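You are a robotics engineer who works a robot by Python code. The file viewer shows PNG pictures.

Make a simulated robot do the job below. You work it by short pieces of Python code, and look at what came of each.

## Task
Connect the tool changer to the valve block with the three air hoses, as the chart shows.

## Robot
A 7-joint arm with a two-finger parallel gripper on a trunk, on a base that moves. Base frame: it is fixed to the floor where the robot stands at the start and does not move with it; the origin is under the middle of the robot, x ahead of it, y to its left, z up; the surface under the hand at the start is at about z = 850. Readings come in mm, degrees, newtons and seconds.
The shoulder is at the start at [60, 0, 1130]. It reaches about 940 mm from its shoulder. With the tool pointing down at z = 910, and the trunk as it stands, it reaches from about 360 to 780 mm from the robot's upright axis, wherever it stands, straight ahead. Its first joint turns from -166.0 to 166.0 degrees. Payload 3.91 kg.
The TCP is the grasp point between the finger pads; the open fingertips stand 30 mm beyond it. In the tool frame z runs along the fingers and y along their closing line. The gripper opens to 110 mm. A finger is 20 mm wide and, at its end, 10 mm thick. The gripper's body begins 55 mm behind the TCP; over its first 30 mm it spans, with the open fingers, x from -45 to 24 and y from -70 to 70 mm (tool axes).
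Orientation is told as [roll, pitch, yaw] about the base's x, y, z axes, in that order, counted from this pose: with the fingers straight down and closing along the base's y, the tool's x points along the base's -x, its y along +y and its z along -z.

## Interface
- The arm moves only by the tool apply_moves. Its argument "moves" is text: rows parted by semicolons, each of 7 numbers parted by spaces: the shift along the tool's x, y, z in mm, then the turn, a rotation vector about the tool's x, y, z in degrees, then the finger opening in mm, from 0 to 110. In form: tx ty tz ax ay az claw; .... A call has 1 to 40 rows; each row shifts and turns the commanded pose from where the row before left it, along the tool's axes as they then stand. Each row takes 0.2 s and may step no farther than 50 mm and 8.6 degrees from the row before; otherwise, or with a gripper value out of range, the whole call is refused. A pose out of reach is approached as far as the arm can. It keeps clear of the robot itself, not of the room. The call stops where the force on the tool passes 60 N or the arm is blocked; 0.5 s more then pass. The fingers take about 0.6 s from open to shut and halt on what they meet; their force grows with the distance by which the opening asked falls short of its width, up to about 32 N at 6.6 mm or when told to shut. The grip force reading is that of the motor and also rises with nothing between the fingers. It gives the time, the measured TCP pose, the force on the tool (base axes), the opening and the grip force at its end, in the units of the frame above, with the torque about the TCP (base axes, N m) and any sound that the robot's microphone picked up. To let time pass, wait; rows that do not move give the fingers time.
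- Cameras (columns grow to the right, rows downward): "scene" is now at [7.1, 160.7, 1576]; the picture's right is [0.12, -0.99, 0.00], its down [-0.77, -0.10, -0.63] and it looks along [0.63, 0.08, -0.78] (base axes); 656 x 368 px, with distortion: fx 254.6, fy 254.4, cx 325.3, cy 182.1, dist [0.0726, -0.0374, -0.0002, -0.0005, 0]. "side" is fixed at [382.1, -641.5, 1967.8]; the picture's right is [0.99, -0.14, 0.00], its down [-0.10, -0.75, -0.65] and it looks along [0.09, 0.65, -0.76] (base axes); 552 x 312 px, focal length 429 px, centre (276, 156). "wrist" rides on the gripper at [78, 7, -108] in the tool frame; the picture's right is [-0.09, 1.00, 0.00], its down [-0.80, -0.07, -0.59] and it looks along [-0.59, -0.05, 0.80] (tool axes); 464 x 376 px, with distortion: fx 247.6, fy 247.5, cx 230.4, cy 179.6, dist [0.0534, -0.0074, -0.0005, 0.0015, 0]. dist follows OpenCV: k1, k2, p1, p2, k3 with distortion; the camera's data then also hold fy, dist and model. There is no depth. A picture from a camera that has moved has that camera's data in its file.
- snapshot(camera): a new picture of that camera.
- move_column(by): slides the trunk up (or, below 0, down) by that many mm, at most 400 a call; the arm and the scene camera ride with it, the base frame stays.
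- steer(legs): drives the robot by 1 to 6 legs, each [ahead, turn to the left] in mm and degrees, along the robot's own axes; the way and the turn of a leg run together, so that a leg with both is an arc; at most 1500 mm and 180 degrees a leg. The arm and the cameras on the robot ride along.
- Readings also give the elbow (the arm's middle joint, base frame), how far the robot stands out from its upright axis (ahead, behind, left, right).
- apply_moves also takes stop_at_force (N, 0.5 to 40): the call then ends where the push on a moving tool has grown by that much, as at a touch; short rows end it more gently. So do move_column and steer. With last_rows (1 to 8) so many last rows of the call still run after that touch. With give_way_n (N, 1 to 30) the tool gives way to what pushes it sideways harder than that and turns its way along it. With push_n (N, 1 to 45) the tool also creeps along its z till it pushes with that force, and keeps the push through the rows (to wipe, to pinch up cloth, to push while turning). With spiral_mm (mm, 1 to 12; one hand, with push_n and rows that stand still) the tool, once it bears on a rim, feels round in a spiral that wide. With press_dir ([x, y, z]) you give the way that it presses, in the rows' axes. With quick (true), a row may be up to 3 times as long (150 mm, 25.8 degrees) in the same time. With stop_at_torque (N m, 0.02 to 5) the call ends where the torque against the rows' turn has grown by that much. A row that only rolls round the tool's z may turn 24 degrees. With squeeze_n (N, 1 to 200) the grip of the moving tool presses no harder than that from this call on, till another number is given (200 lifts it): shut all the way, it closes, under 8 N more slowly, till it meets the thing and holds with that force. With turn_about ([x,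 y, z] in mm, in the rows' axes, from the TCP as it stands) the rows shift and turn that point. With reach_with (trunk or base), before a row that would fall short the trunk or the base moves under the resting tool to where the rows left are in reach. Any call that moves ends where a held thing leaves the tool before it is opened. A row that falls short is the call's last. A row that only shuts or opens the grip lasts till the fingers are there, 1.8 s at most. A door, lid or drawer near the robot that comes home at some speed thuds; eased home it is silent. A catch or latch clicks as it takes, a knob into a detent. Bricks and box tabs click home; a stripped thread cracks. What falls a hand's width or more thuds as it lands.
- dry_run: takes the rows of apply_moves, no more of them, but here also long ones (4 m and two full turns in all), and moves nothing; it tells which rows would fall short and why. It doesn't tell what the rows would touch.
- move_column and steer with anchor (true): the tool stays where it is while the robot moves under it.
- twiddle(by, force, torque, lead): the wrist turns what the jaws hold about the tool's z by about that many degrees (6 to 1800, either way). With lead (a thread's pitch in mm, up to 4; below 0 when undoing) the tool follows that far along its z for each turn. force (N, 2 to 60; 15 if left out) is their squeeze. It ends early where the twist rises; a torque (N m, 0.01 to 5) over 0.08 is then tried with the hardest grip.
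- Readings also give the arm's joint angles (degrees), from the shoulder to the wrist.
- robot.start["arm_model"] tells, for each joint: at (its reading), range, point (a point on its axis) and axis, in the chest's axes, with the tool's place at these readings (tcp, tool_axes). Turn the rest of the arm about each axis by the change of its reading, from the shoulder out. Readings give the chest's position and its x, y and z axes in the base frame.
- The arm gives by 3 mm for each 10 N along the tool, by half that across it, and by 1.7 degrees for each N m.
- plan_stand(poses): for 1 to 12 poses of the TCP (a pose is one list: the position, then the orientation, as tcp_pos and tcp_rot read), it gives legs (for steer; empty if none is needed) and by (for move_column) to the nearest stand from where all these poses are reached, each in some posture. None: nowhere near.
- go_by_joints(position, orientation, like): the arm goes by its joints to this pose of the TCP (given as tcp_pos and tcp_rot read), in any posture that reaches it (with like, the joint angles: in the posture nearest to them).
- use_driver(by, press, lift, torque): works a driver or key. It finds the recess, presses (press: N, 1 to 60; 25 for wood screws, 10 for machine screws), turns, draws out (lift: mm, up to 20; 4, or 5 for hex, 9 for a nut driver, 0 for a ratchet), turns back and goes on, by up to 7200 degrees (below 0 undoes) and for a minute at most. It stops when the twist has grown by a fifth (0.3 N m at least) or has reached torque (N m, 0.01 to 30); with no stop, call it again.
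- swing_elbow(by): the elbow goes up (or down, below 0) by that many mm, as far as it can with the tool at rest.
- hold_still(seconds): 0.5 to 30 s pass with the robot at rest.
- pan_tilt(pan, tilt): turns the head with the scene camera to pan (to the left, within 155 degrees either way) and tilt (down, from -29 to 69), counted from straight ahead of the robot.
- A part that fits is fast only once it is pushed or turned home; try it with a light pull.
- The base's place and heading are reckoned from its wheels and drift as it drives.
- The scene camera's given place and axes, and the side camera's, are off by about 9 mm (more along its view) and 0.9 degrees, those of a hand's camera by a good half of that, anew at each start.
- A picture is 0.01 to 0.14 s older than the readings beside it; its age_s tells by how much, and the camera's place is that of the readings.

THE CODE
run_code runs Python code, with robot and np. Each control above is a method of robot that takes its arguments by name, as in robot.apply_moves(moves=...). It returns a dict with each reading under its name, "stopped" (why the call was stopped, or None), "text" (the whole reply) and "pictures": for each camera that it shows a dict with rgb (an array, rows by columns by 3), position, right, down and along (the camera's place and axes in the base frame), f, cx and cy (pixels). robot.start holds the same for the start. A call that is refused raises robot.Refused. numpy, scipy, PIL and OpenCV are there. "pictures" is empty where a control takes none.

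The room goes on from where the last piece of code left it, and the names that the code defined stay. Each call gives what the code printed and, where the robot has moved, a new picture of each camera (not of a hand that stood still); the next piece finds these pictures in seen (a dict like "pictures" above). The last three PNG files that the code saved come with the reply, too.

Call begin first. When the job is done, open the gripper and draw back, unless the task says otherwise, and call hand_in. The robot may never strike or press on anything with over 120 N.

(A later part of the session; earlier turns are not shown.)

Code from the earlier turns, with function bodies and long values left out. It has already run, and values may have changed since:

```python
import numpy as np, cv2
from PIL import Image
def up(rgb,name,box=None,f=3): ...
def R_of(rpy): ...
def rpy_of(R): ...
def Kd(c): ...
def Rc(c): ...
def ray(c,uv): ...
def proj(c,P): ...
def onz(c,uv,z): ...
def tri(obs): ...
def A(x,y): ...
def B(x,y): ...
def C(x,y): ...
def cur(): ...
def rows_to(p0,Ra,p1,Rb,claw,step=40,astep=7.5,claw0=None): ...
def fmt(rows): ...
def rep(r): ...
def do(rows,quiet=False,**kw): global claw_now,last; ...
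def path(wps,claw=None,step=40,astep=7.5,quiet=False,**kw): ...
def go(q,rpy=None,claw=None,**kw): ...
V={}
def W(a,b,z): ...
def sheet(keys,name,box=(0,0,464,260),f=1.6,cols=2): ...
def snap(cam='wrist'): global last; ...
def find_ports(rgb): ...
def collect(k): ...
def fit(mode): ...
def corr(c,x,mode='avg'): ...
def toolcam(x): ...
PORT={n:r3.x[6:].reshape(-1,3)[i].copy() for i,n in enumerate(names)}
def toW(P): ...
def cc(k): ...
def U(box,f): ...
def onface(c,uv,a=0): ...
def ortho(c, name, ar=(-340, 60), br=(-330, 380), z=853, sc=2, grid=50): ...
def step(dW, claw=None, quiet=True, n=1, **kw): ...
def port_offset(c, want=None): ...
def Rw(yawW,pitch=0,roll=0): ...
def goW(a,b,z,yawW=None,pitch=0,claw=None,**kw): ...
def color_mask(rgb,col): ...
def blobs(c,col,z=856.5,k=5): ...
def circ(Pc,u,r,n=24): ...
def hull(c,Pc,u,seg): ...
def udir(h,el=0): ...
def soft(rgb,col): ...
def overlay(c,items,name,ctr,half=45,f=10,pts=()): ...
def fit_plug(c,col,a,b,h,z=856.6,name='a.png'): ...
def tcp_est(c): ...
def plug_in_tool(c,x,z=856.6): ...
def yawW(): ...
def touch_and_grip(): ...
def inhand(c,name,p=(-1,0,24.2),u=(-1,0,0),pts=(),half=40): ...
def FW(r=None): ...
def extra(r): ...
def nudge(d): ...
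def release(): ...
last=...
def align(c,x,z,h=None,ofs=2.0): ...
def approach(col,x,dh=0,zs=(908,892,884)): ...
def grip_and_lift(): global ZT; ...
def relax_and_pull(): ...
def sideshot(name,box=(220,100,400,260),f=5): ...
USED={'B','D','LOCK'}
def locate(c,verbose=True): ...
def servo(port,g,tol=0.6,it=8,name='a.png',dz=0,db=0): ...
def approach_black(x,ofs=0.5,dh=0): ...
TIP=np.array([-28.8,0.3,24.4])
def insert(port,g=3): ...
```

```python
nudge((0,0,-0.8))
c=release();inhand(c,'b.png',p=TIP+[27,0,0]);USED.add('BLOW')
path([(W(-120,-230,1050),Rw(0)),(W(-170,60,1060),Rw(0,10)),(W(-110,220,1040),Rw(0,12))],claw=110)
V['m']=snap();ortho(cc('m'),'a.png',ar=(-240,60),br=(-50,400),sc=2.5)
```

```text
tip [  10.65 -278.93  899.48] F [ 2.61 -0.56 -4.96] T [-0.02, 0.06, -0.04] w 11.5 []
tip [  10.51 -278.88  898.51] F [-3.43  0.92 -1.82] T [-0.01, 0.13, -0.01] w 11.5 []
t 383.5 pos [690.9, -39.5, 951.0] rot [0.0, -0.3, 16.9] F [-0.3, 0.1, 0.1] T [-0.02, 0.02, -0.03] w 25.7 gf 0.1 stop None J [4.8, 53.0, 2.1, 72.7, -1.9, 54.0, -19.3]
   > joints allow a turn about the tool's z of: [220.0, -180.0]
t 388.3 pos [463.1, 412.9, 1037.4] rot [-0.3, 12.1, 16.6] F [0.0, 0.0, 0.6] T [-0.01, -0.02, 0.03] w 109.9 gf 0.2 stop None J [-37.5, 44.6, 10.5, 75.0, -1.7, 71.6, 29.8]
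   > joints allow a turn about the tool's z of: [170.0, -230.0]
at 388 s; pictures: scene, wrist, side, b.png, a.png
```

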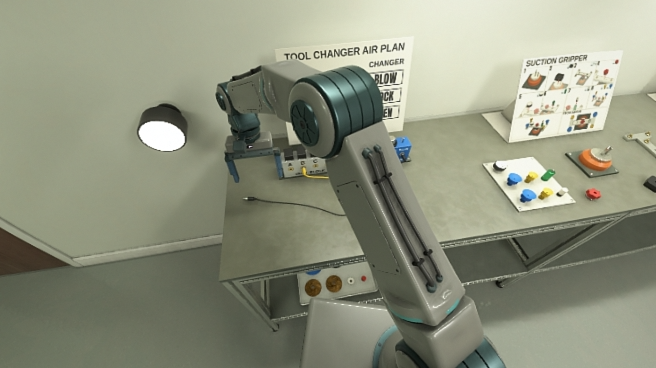

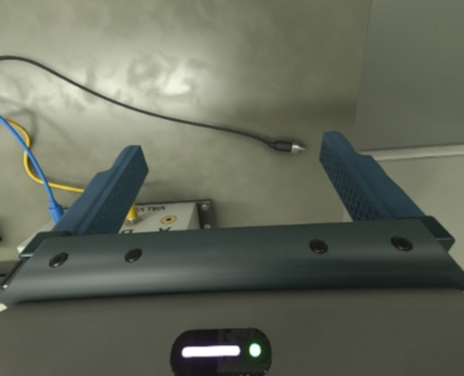

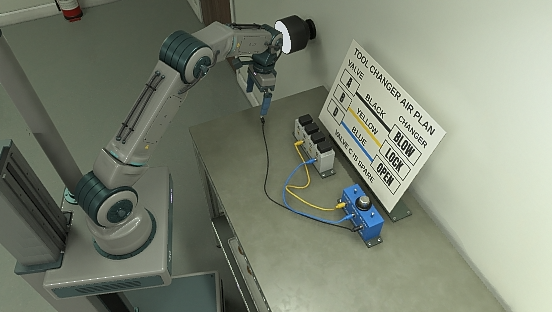

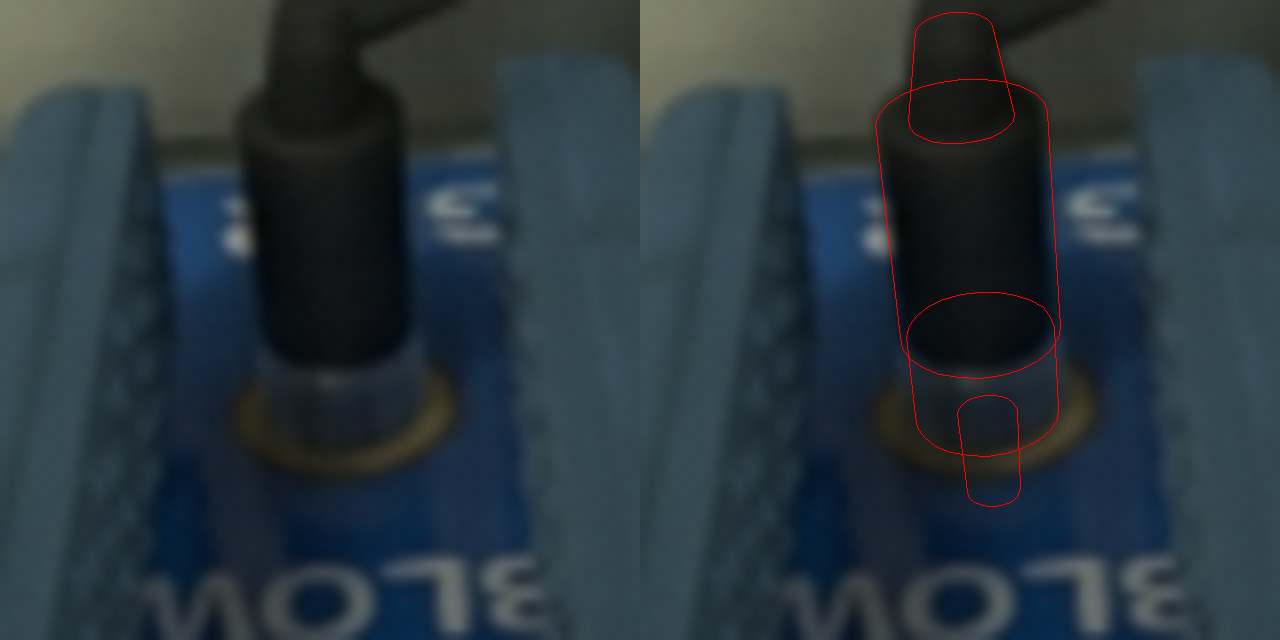

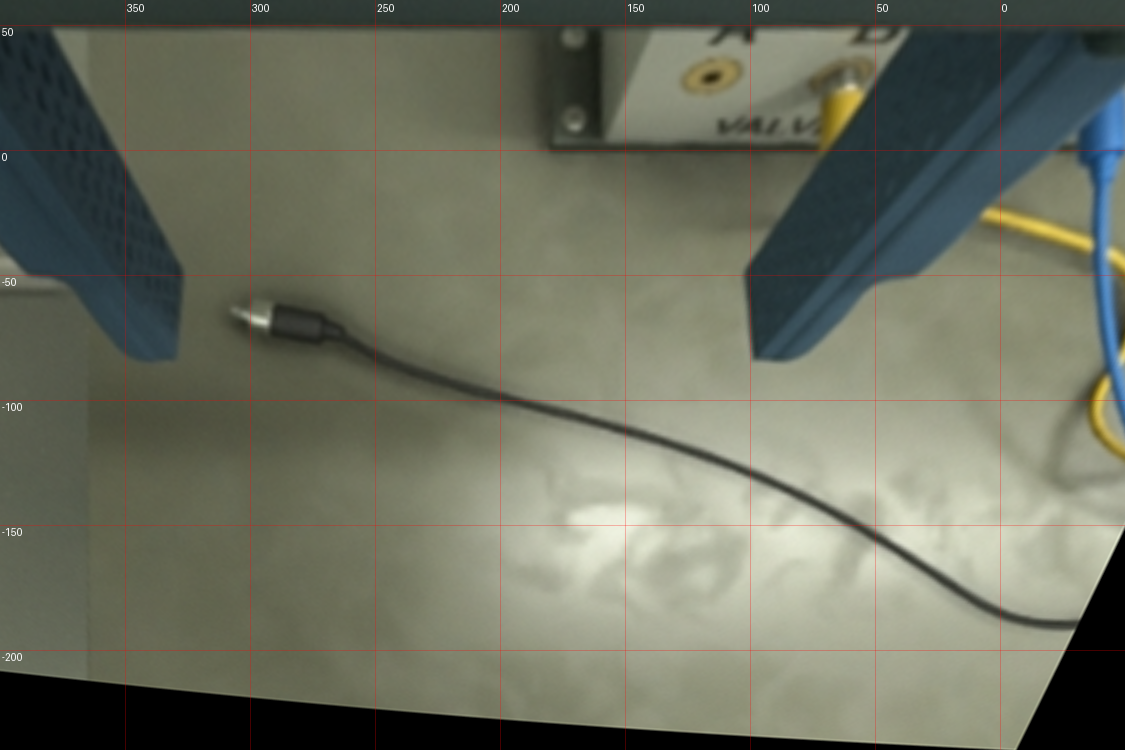

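```python
go(W(-75,275,990),Rw(40),claw=30)
goW(-70,279,925,80,claw=30,step=25)
c=snap();x=fit_plug(c,'black',-70,280,80,name='b.png')
x,ok=approach_black(x,ofs=0.5)
```

```text
t 390.1 pos [479.0, 474.8, 993.0] rot [0.1, -0.4, 56.8] F [0.1, -0.3, -0.9] T [0.0, 0.01, -0.05] w 30.1 gf 0.1 stop None J [-39.3, 50.5, 16.2, 72.1, -14.4, 59.1, 0.4]
   > joints allow a turn about the tool's z of: [210.0, -190.0]
t 391.8 pos [485.0, 477.4, 924.9] rot [0.3, -0.1, 96.7] F [0.1, 0.1, -1.0] T [-0.01, -0.04, 0.04] w 30.1 gf 0.0 stop None J [-35.5, 58.5, 23.4, 70.5, -23.9, 55.8, -34.4]
   > joints allow a turn about the tool's z of: [250.0, -150.0]
  W [-69.67 276.43 924.9 ]
plug [-71.28 277.36  77.93] score 477
plug [-71.28 277.37  77.93] score 471
   move [ -2.08   0.4  -16.94] yaw 79.9 -> 77.9
plug [-71.61 277.75  78.13] score 602
   move [  0.58  -0.69 -16.28] yaw 78.0 -> 78.0
plug [-73.2  270.93  67.87] score 766
   move [-1.12  1.24 -7.52] yaw 78.1 -> 78.0
in tool [ 0.37 -0.75 27.28]
at 395 s; pictures: scene, wrist, side, b.png, a.png
```

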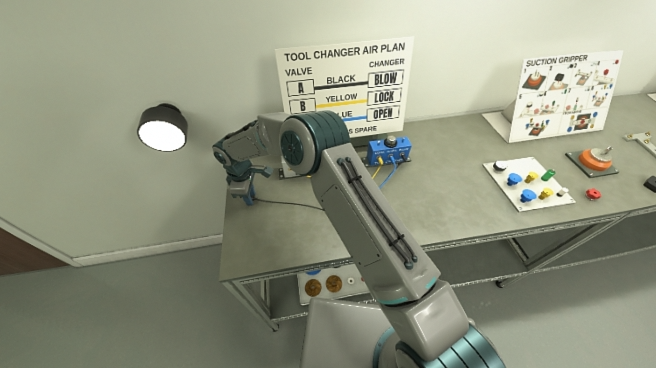

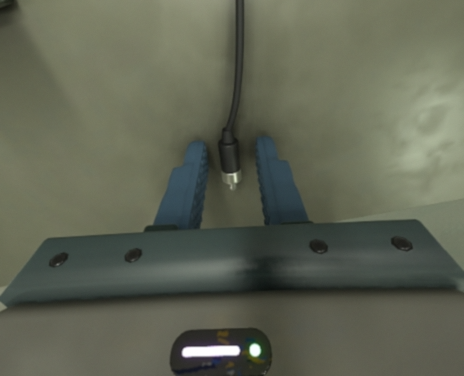

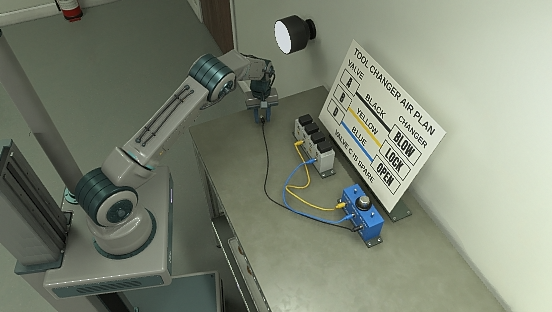

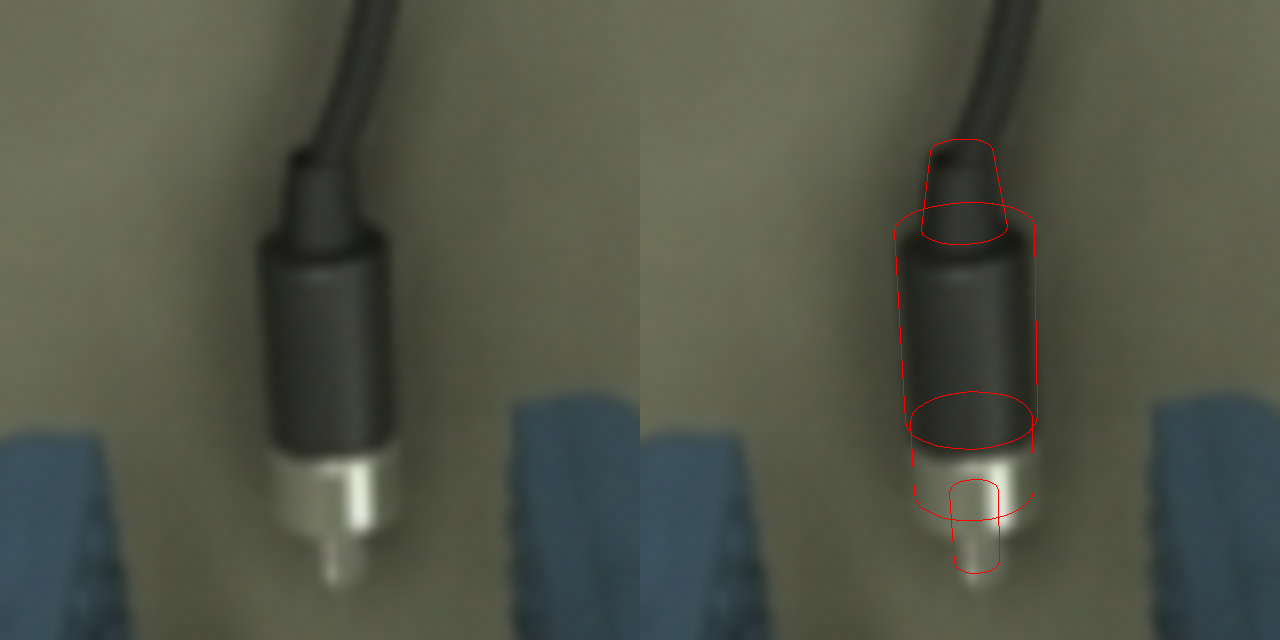

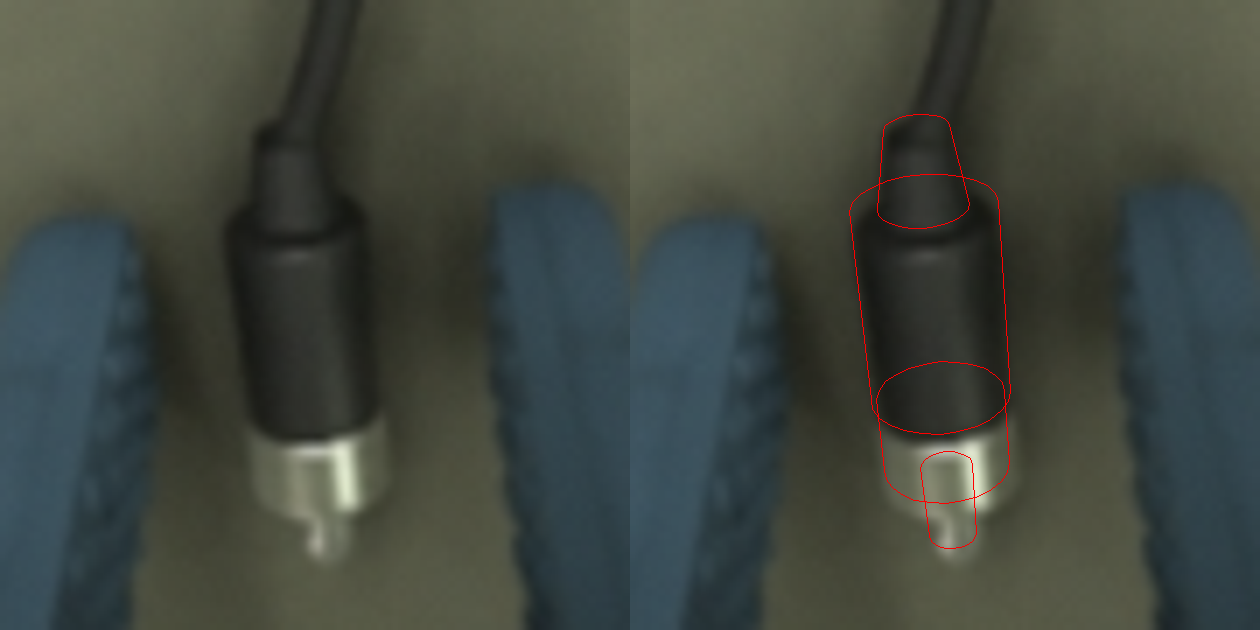

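```python
do([[1,-0.5,0,0,0,0,30]],quiet=True)
c=grip_and_lift();print(ZT)
```

```text
t 397.5 pos [483.1, 477.4, 880.7] rot [0.0, 0.1, 94.9] F [-0.9, -0.8, 1.0] T [0.0, 0.01, 0.05] w 30.1 gf 0.1 stop stopped in row 8: the force on the tool changed by as much as was asked; the commanded pose now lies on the row's line, as far along as the tool got J [-36.7, 62.4, 21.6, 70.4, -24.7, 51.7, -31.8]
   > joints allow a turn about the tool's z of: [250.0, -160.0]
   > stopped in row 8: the force on the tool changed by as much as was asked; the commanded pose now lies on the row's line, as far along as the tool got
z [-71.58 277.85 880.16]
t 400.3 pos [483.1, 478.1, 879.8] rot [0.0, 0.2, 94.9] F [0.3, -0.1, -0.3] T [-0.01, -0.01, -0.01] w 11.8 gf 31.3 stop None J [-36.8, 62.5, 21.6, 70.2, -24.7, 51.9, -31.9]
   > mean force: [-0.02, 0.01, 0.21]
   > joints allow a turn about the tool's z of: [250.0, -160.0]
t 401.4 pos [481.8, 478.9, 909.2] rot [0.0, 0.2, 94.9] F [-0.5, 0.2, -0.2] T [0.02, 0.02, 0.0] w 11.8 gf 32.0 stop None J [-36.4, 59.5, 22.2, 70.8, -23.9, 54.3, -32.2]
   > joints allow a turn about the tool's z of: [250.0, -160.0]
23.56325350017073
at 401 s; pictures: scene, wrist, side, b.png
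```

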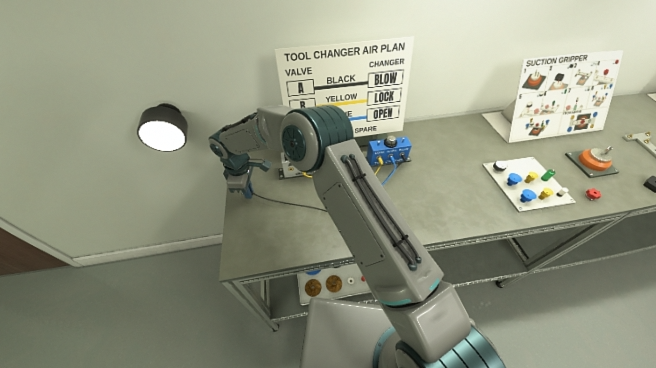

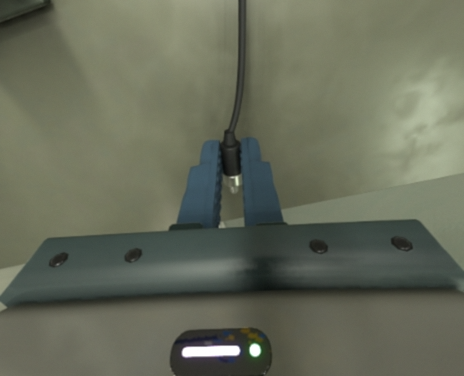

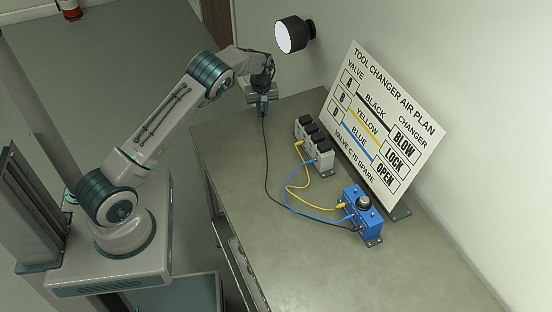

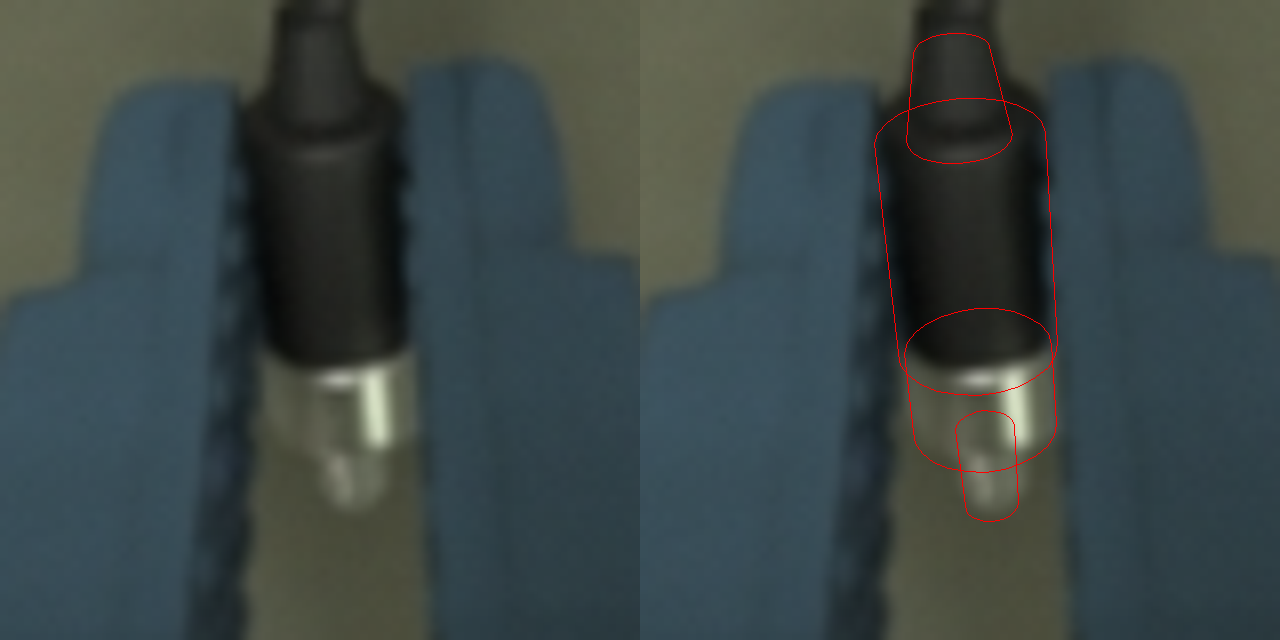

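```python
TIP=np.array([-28.6,0.4,24.0])
r=path([(W(-105,240,935),Rw(50)),(W(-120,160,930),Rw(10)),(W(-90,132,925),Rw(0)),(W(-46,132,924.5),Rw(0))],step=10,astep=5)
c=servo('A',9)
```

```text
t 406.8 pos [548.9, 342.8, 925.4] rot [0.1, 0.2, 16.9] F [0.0, -0.5, 0.0] T [0.0, -0.03, 0.02] w 11.8 gf 32.1 stop None J [-32.2, 50.8, 4.5, 82.5, -4.6, 47.0, 21.2]
   > joints allow a turn about the tool's z of: [190.0, -230.0]
ports ['C'] shift [ 0.38  1.02 -0.35] res [0.06 0.  ] tip [-17.9  131.11 900.48] rot [0.09 0.19 0.17]
ports ['A', 'C'] shift [-0.59 -0.06 -1.02] res [-0.05 -0.12  0.05  0.06] tip [-10.18 131.74 900.36] rot [0.1  0.21 0.15]
err [0.95 0.32 0.18]
at 407 s; pictures: scene, wrist, side, a.png
```

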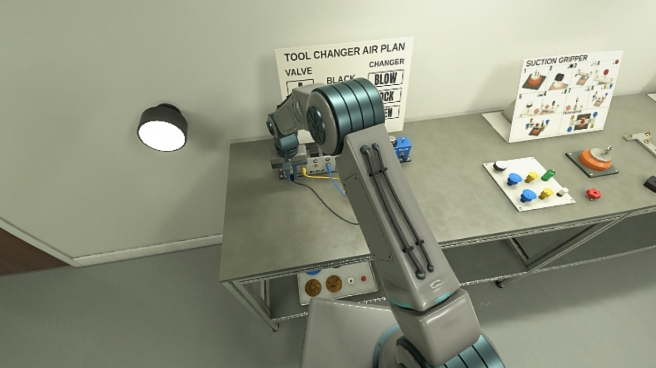

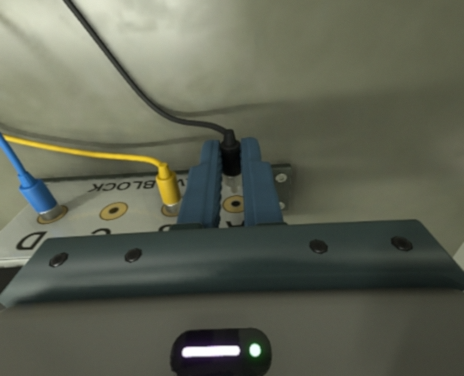

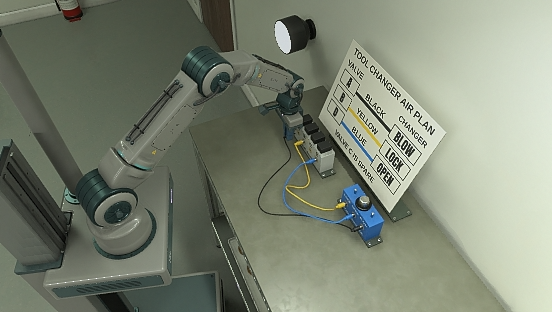

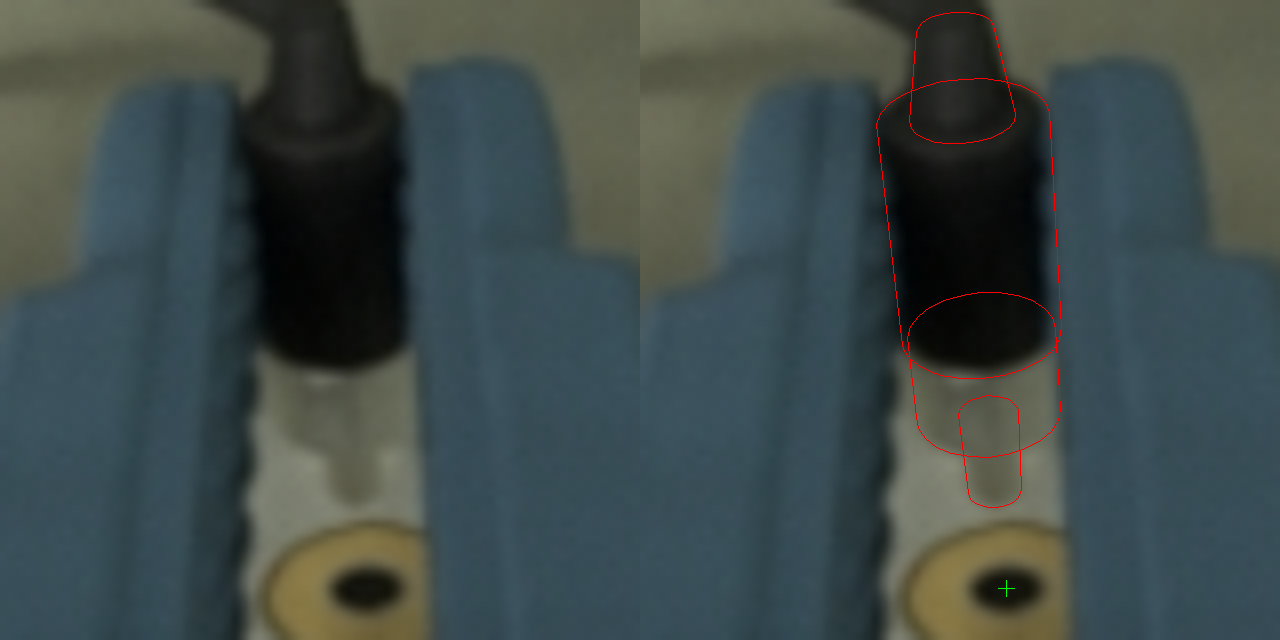

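```python
if insert('A',8): relax_and_pull()
```

```text
ports ['A', 'C'] shift [-0.6  -0.04 -1.02] res [-0.05 -0.11  0.05  0.05] tip [-10.18 131.75 900.36] rot [0.1  0.21 0.15]
ports ['A', 'C'] shift [-0.08  0.24 -0.37] res [-0.01 -0.07  0.03  0.05] tip [ -9.17 132.06 900.1 ] rot [0.1  0.19 0.12]
err [ 0.94 -0.    0.43]
ports ['C'] shift [ 0.11  1.14 -0.71] res [ 0.06 -0.02] tip [  3.94 131.52 899.87] rot [0.08 0.49 0.1 ]
tip [  4.15 132.34 900.94] F [-6.01 -1.48  1.45] T [-0.07, 0.06, -0.01] w 11.8 []
tip [  4.82 132.17 900.69] F [-6.81 -1.02  0.98] T [-0.06, 0.11, -0.06] w 11.8 []
tip [  5.58 131.8  900.13] F [-8.19 -0.31  1.58] T [-0.07, 0.17, 0.02] w 11.8 []
tip [  5.9  131.89 900.37] F [-9.96 -0.27  1.92] T [-0.1, 0.19, -0.01] w 11.8 []
tip [  6.12 131.87 900.34] F [-10.97  -0.2    1.49] T [-0.07, 0.22, -0.01] w 11.8 []
tip [  8.64 131.8  900.  ] F [-9.5  -1.12 -1.26] T [-0.07, 0.25, -0.02] w 11.8 []
tip [  8.87 131.89 900.11] F [-8.71 -0.69  0.67] T [-0.04, 0.17, 0.01] w 11.8 []
tip [ 10.53 131.78 899.84] F [-10.01  -1.73   1.33] T [-0.06, 0.2, -0.05] w 11.8 ['heard: snap']
tip [ 10.11 132.26 900.55] F [-12.74  -3.06   1.92] T [-0.13, 0.22, -0.06] w 11.8 []
tip [ 10.2  132.24 900.58] F [-15.05  -3.62   1.83] T [-0.15, 0.23, -0.09] w 11.8 []
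ports ['C'] shift [-0.5   0.06 -0.39] res [ 0.   -0.03] tip [ 10.2  132.24 900.58] rot [-0.08  0.82 -0.16]
snap heard True
tip [ 10.43 131.92 900.16] F [-11.59  -3.13   0.71] T [-0.14, 0.22, -0.04] w 11.8 []
tip [ 10.52 131.84 900.04] F [-9.27 -3.54  1.12] T [-0.11, 0.16, -0.08] w 11.8 []
tip [ 10.66 131.7  899.82] F [-5.75 -2.14  0.68] T [-0.08, 0.08, -0.06] w 11.8 []
tip [ 10.81 131.53 899.65] F [-0.8  -0.7   0.68] T [0.01, -0.04, -0.03] w 11.8 []
tip [ 10.63 131.77 900.16] F [ 1.69 -0.58  0.77] T [0.01, -0.04, -0.08] w 11.8 []
tip [ 10.78 131.58 899.74] F [ 4.04 -0.8  -0.31] T [0.05, -0.08, -0.03] w 11.8 []
at 426 s; pictures: scene, wrist, side, a.png, b.png
```

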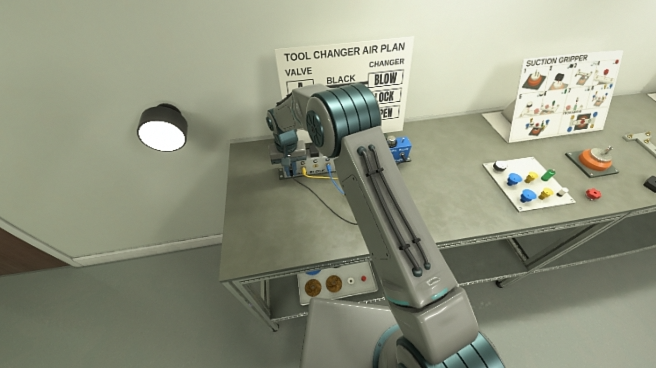

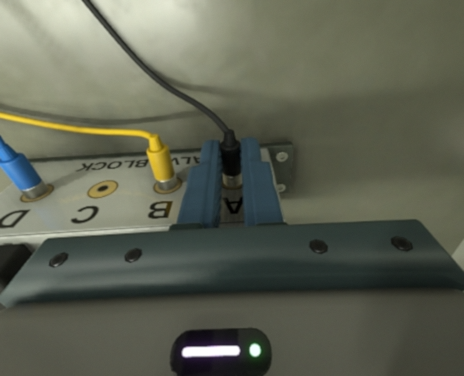

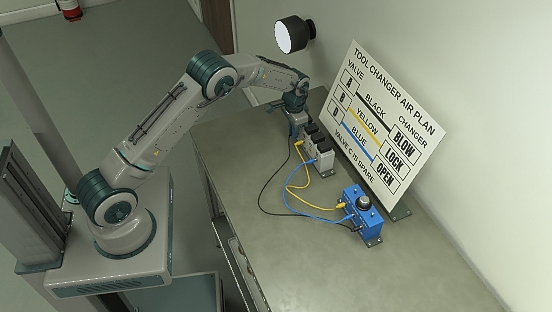

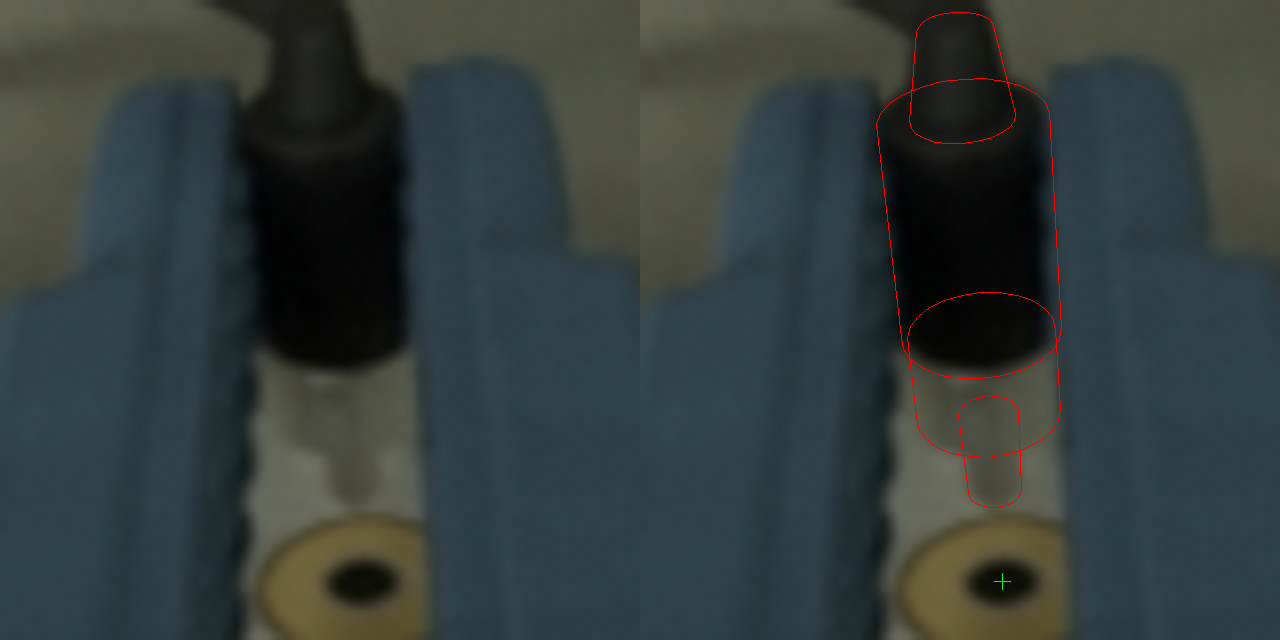

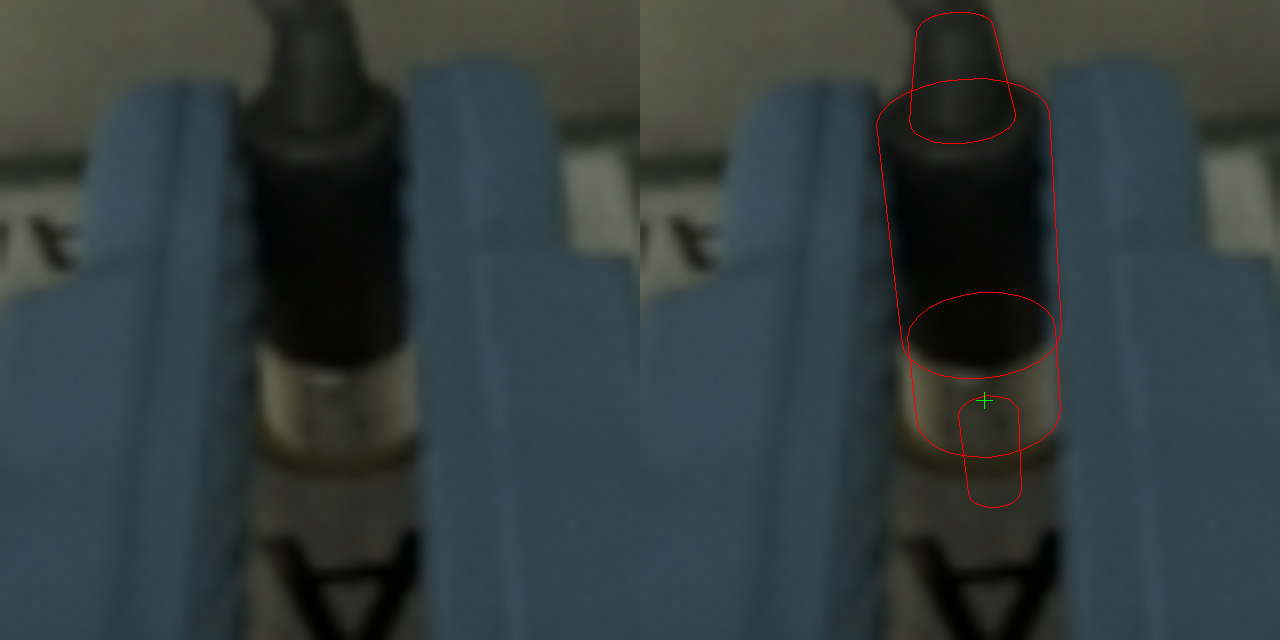

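```python
c=release()
go(W(-60,100,1010),Rw(0),claw=110)
go(W(-35,66,1000),Rw(0,10),step=20)
c=snap();Image.fromarray(c['rgb']).crop((90,70,380,240)).rotate(180).resize((1160,680),Image.LANCZOS).save('a.png')
path([(W(-60,40,1040),Rw(0,10)),(W(-60,-234,1040),Rw(0,10)),(W(-35,-234,1005),Rw(0,10))],step=25)
c=snap();Image.fromarray(c['rgb']).crop((90,70,380,240)).rotate(180).resize((1160,680),Image.LANCZOS).save('b.png')
```

```text
tip [ 10.64 131.81 900.1 ] F [ 0.71 -1.03  0.94] T [-0.01, -0.07, -0.01] w 11.8 []
t 428.7 pos [573.4, 351.4, 949.0] rot [0.1, -0.1, 16.7] F [0.7, -1.0, 0.5] T [-0.01, 0.02, 0.01] w 26.4 gf 0.1 stop None J [-31.7, 51.5, 4.6, 76.0, -4.4, 52.5, 20.5]
   > joints allow a turn about the tool's z of: [180.0, -220.0]
t 430.8 pos [544.7, 309.3, 1011.2] rot [0.1, 0.2, 16.8] F [0.6, 0.2, 0.5] T [-0.02, 0.01, 0.0] w 110.3 gf 0.0 stop None J [-29.1, 40.1, 5.0, 87.0, -3.7, 53.2, 18.4]
   > joints allow a turn about the tool's z of: [190.0, -230.0]
t 432.0 pos [578.2, 288.2, 999.2] rot [-0.1, 10.0, 16.6] F [0.8, -0.5, 0.4] T [-0.01, -0.03, 0.0] w 110.3 gf 0.0 stop None J [-25.2, 48.7, 5.6, 73.0, -2.3, 68.2, 13.6]
   > joints allow a turn about the tool's z of: [190.0, -210.0]
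t 435.7 pos [669.3, -0.5, 1007.7] rot [0.1, 10.0, 16.8] F [-0.5, -0.1, 0.0] T [0.01, 0.01, 0.02] w 110.3 gf 0.1 stop None J [0.2, 50.5, 1.8, 68.0, -4.2, 71.2, -13.9]
   > joints allow a turn about the tool's z of: [210.0, -180.0]
at 436 s; pictures: scene, wrist, side, a.png, b.png
```

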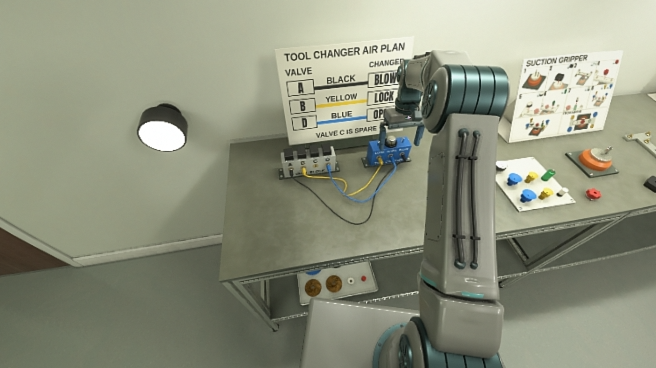

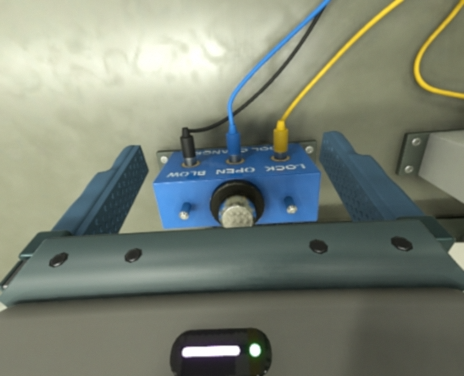

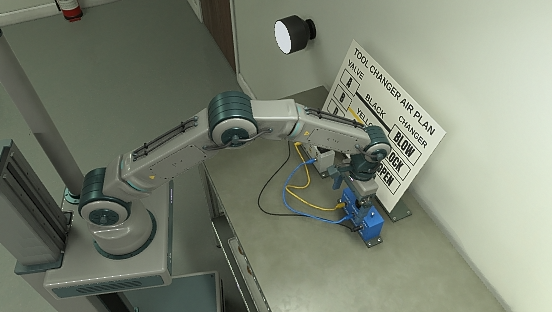

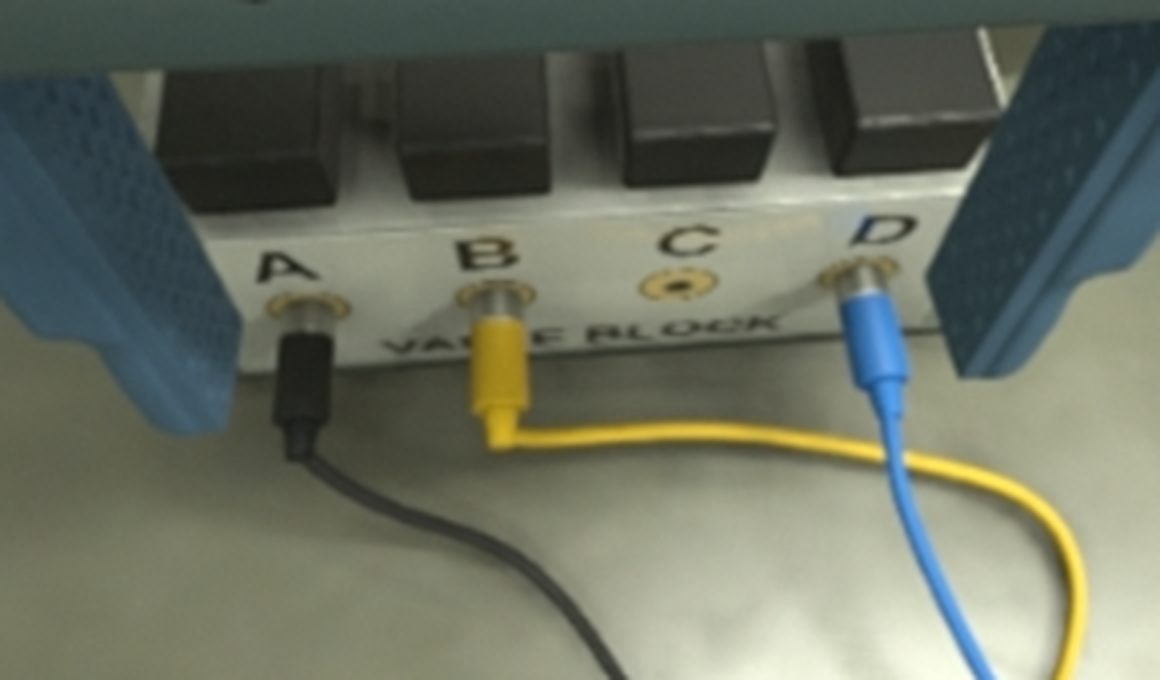

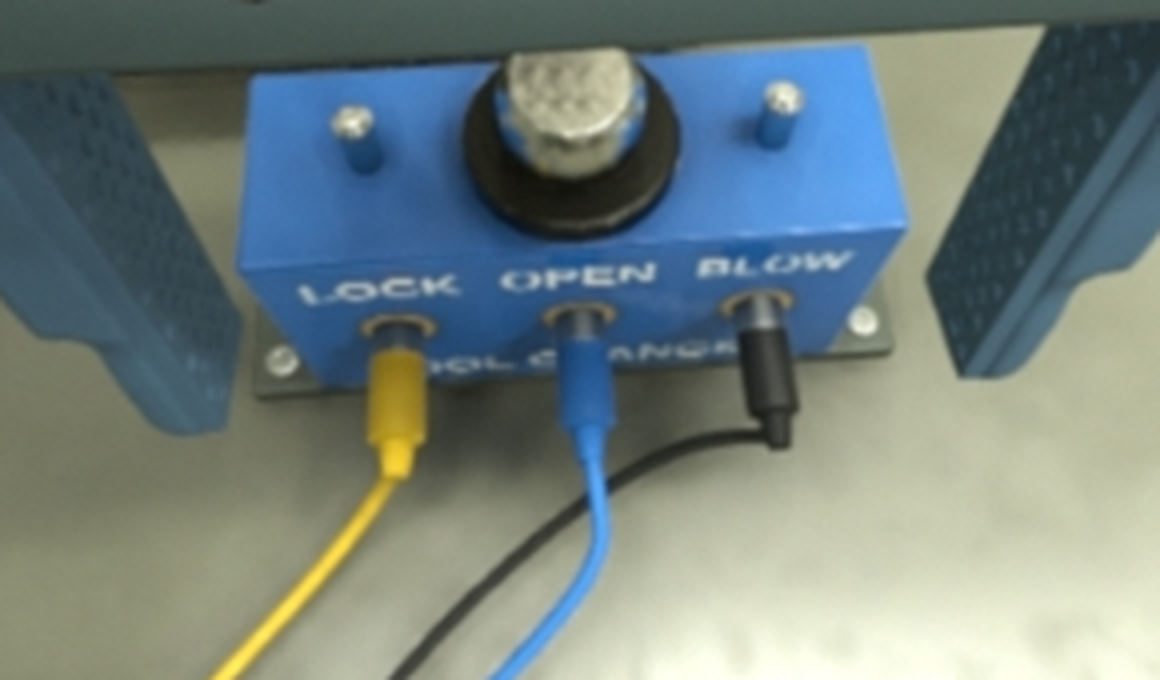

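```python
path([(W(-150,-220,1120),Rw(0,10)),(np.array([420,-60,1200.]),R_of([0,0,10]))],step=30)
last=robot.hold_still(seconds=4);rep(last)
up(robot.snapshot(camera='scene')['pictures']['scene']['rgb'],'a.png',(250,30,450,250),5)
sideshot('b.png',(220,20,470,270),4)
```

```text
t 438.5 pos [417.8, -59.2, 1198.4] rot [0.2, 0.0, 10.1] F [-0.1, 0.1, 0.3] T [0.0, 0.02, -0.04] w 110.3 gf 0.1 stop None J [8.0, -1.5, -1.6, 115.6, 0.2, 65.9, -19.8]
   > joints allow a turn about the tool's z of: [190.0, -150.0]
t 442.5 pos [417.9, -59.1, 1198.3] rot [0.2, 0.1, 10.2] F [-0.3, 0.2, -0.5] T [0.06, -0.03, -0.02] w 110.3 gf 0.1 stop None J [8.0, -1.4, -1.5, 115.5, 0.1, 66.0, -19.7]
   > mean force: [0.0, -0.12, -0.04]
at 442 s; pictures: scene, wrist, side, a.png, b.png
```

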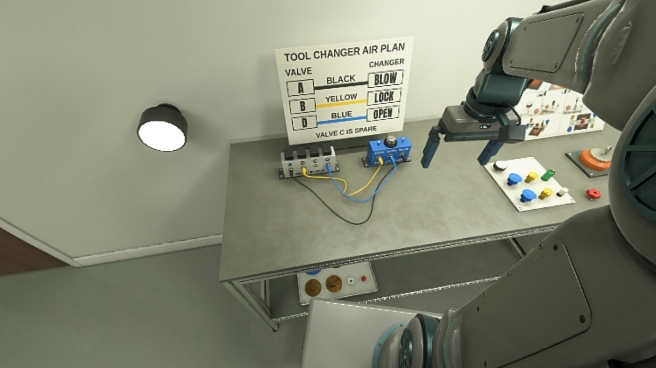

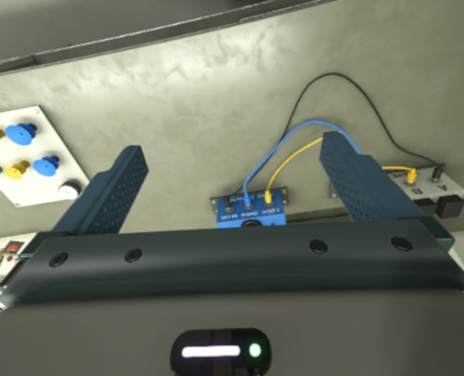

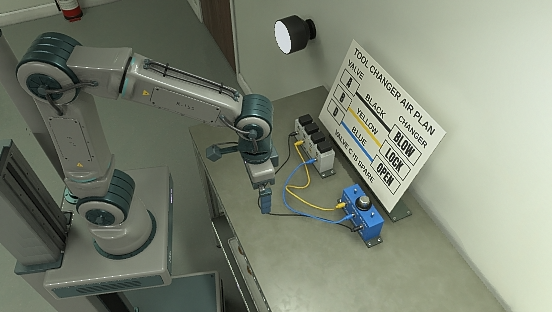

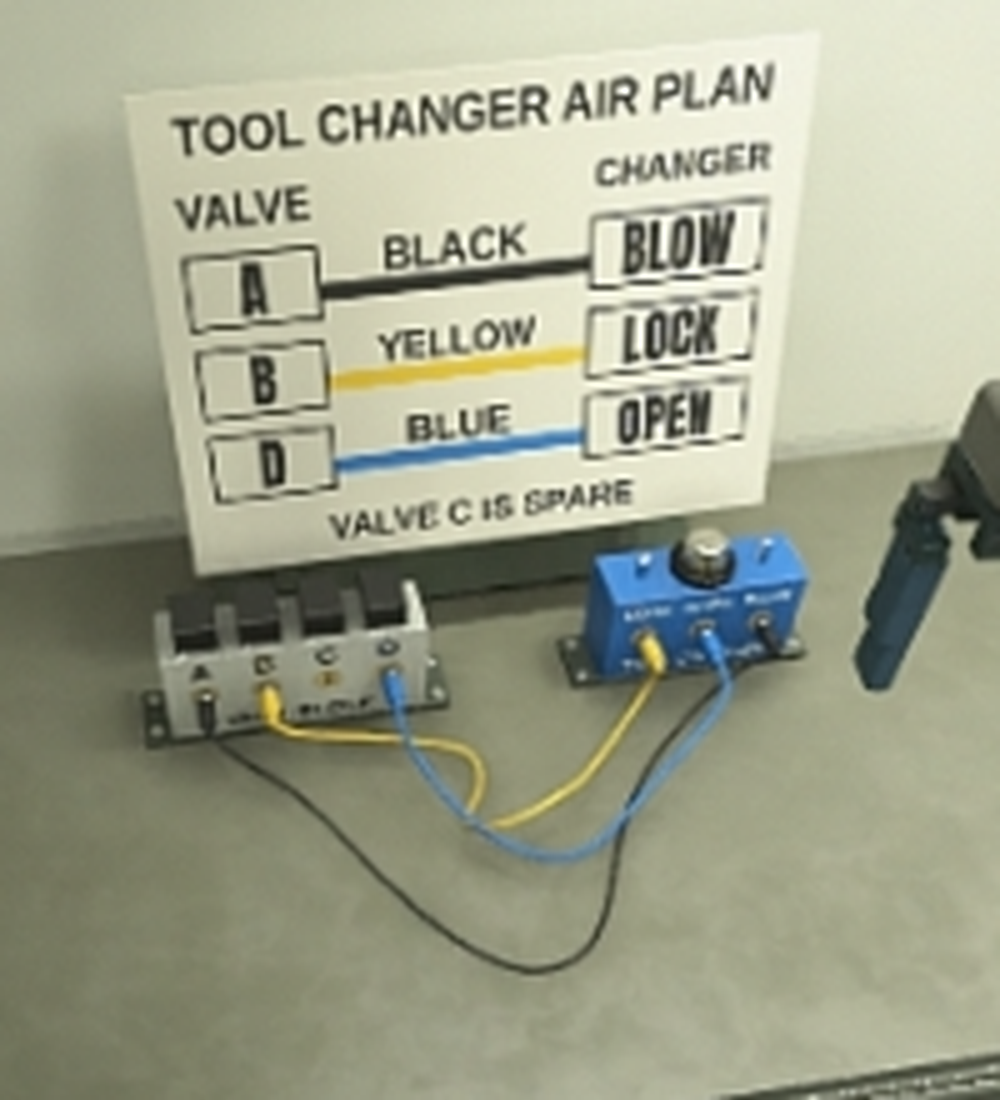

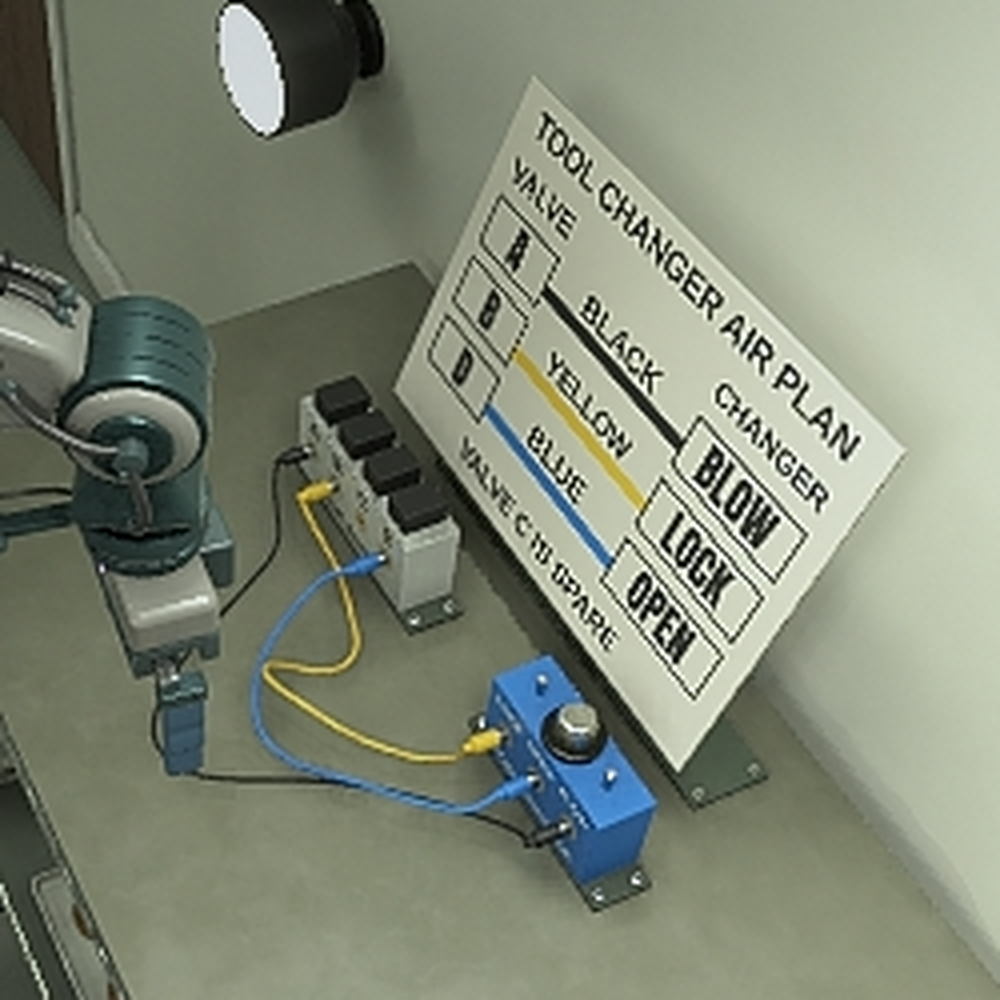

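Request:
hand_in()

```text
Handed in.
```

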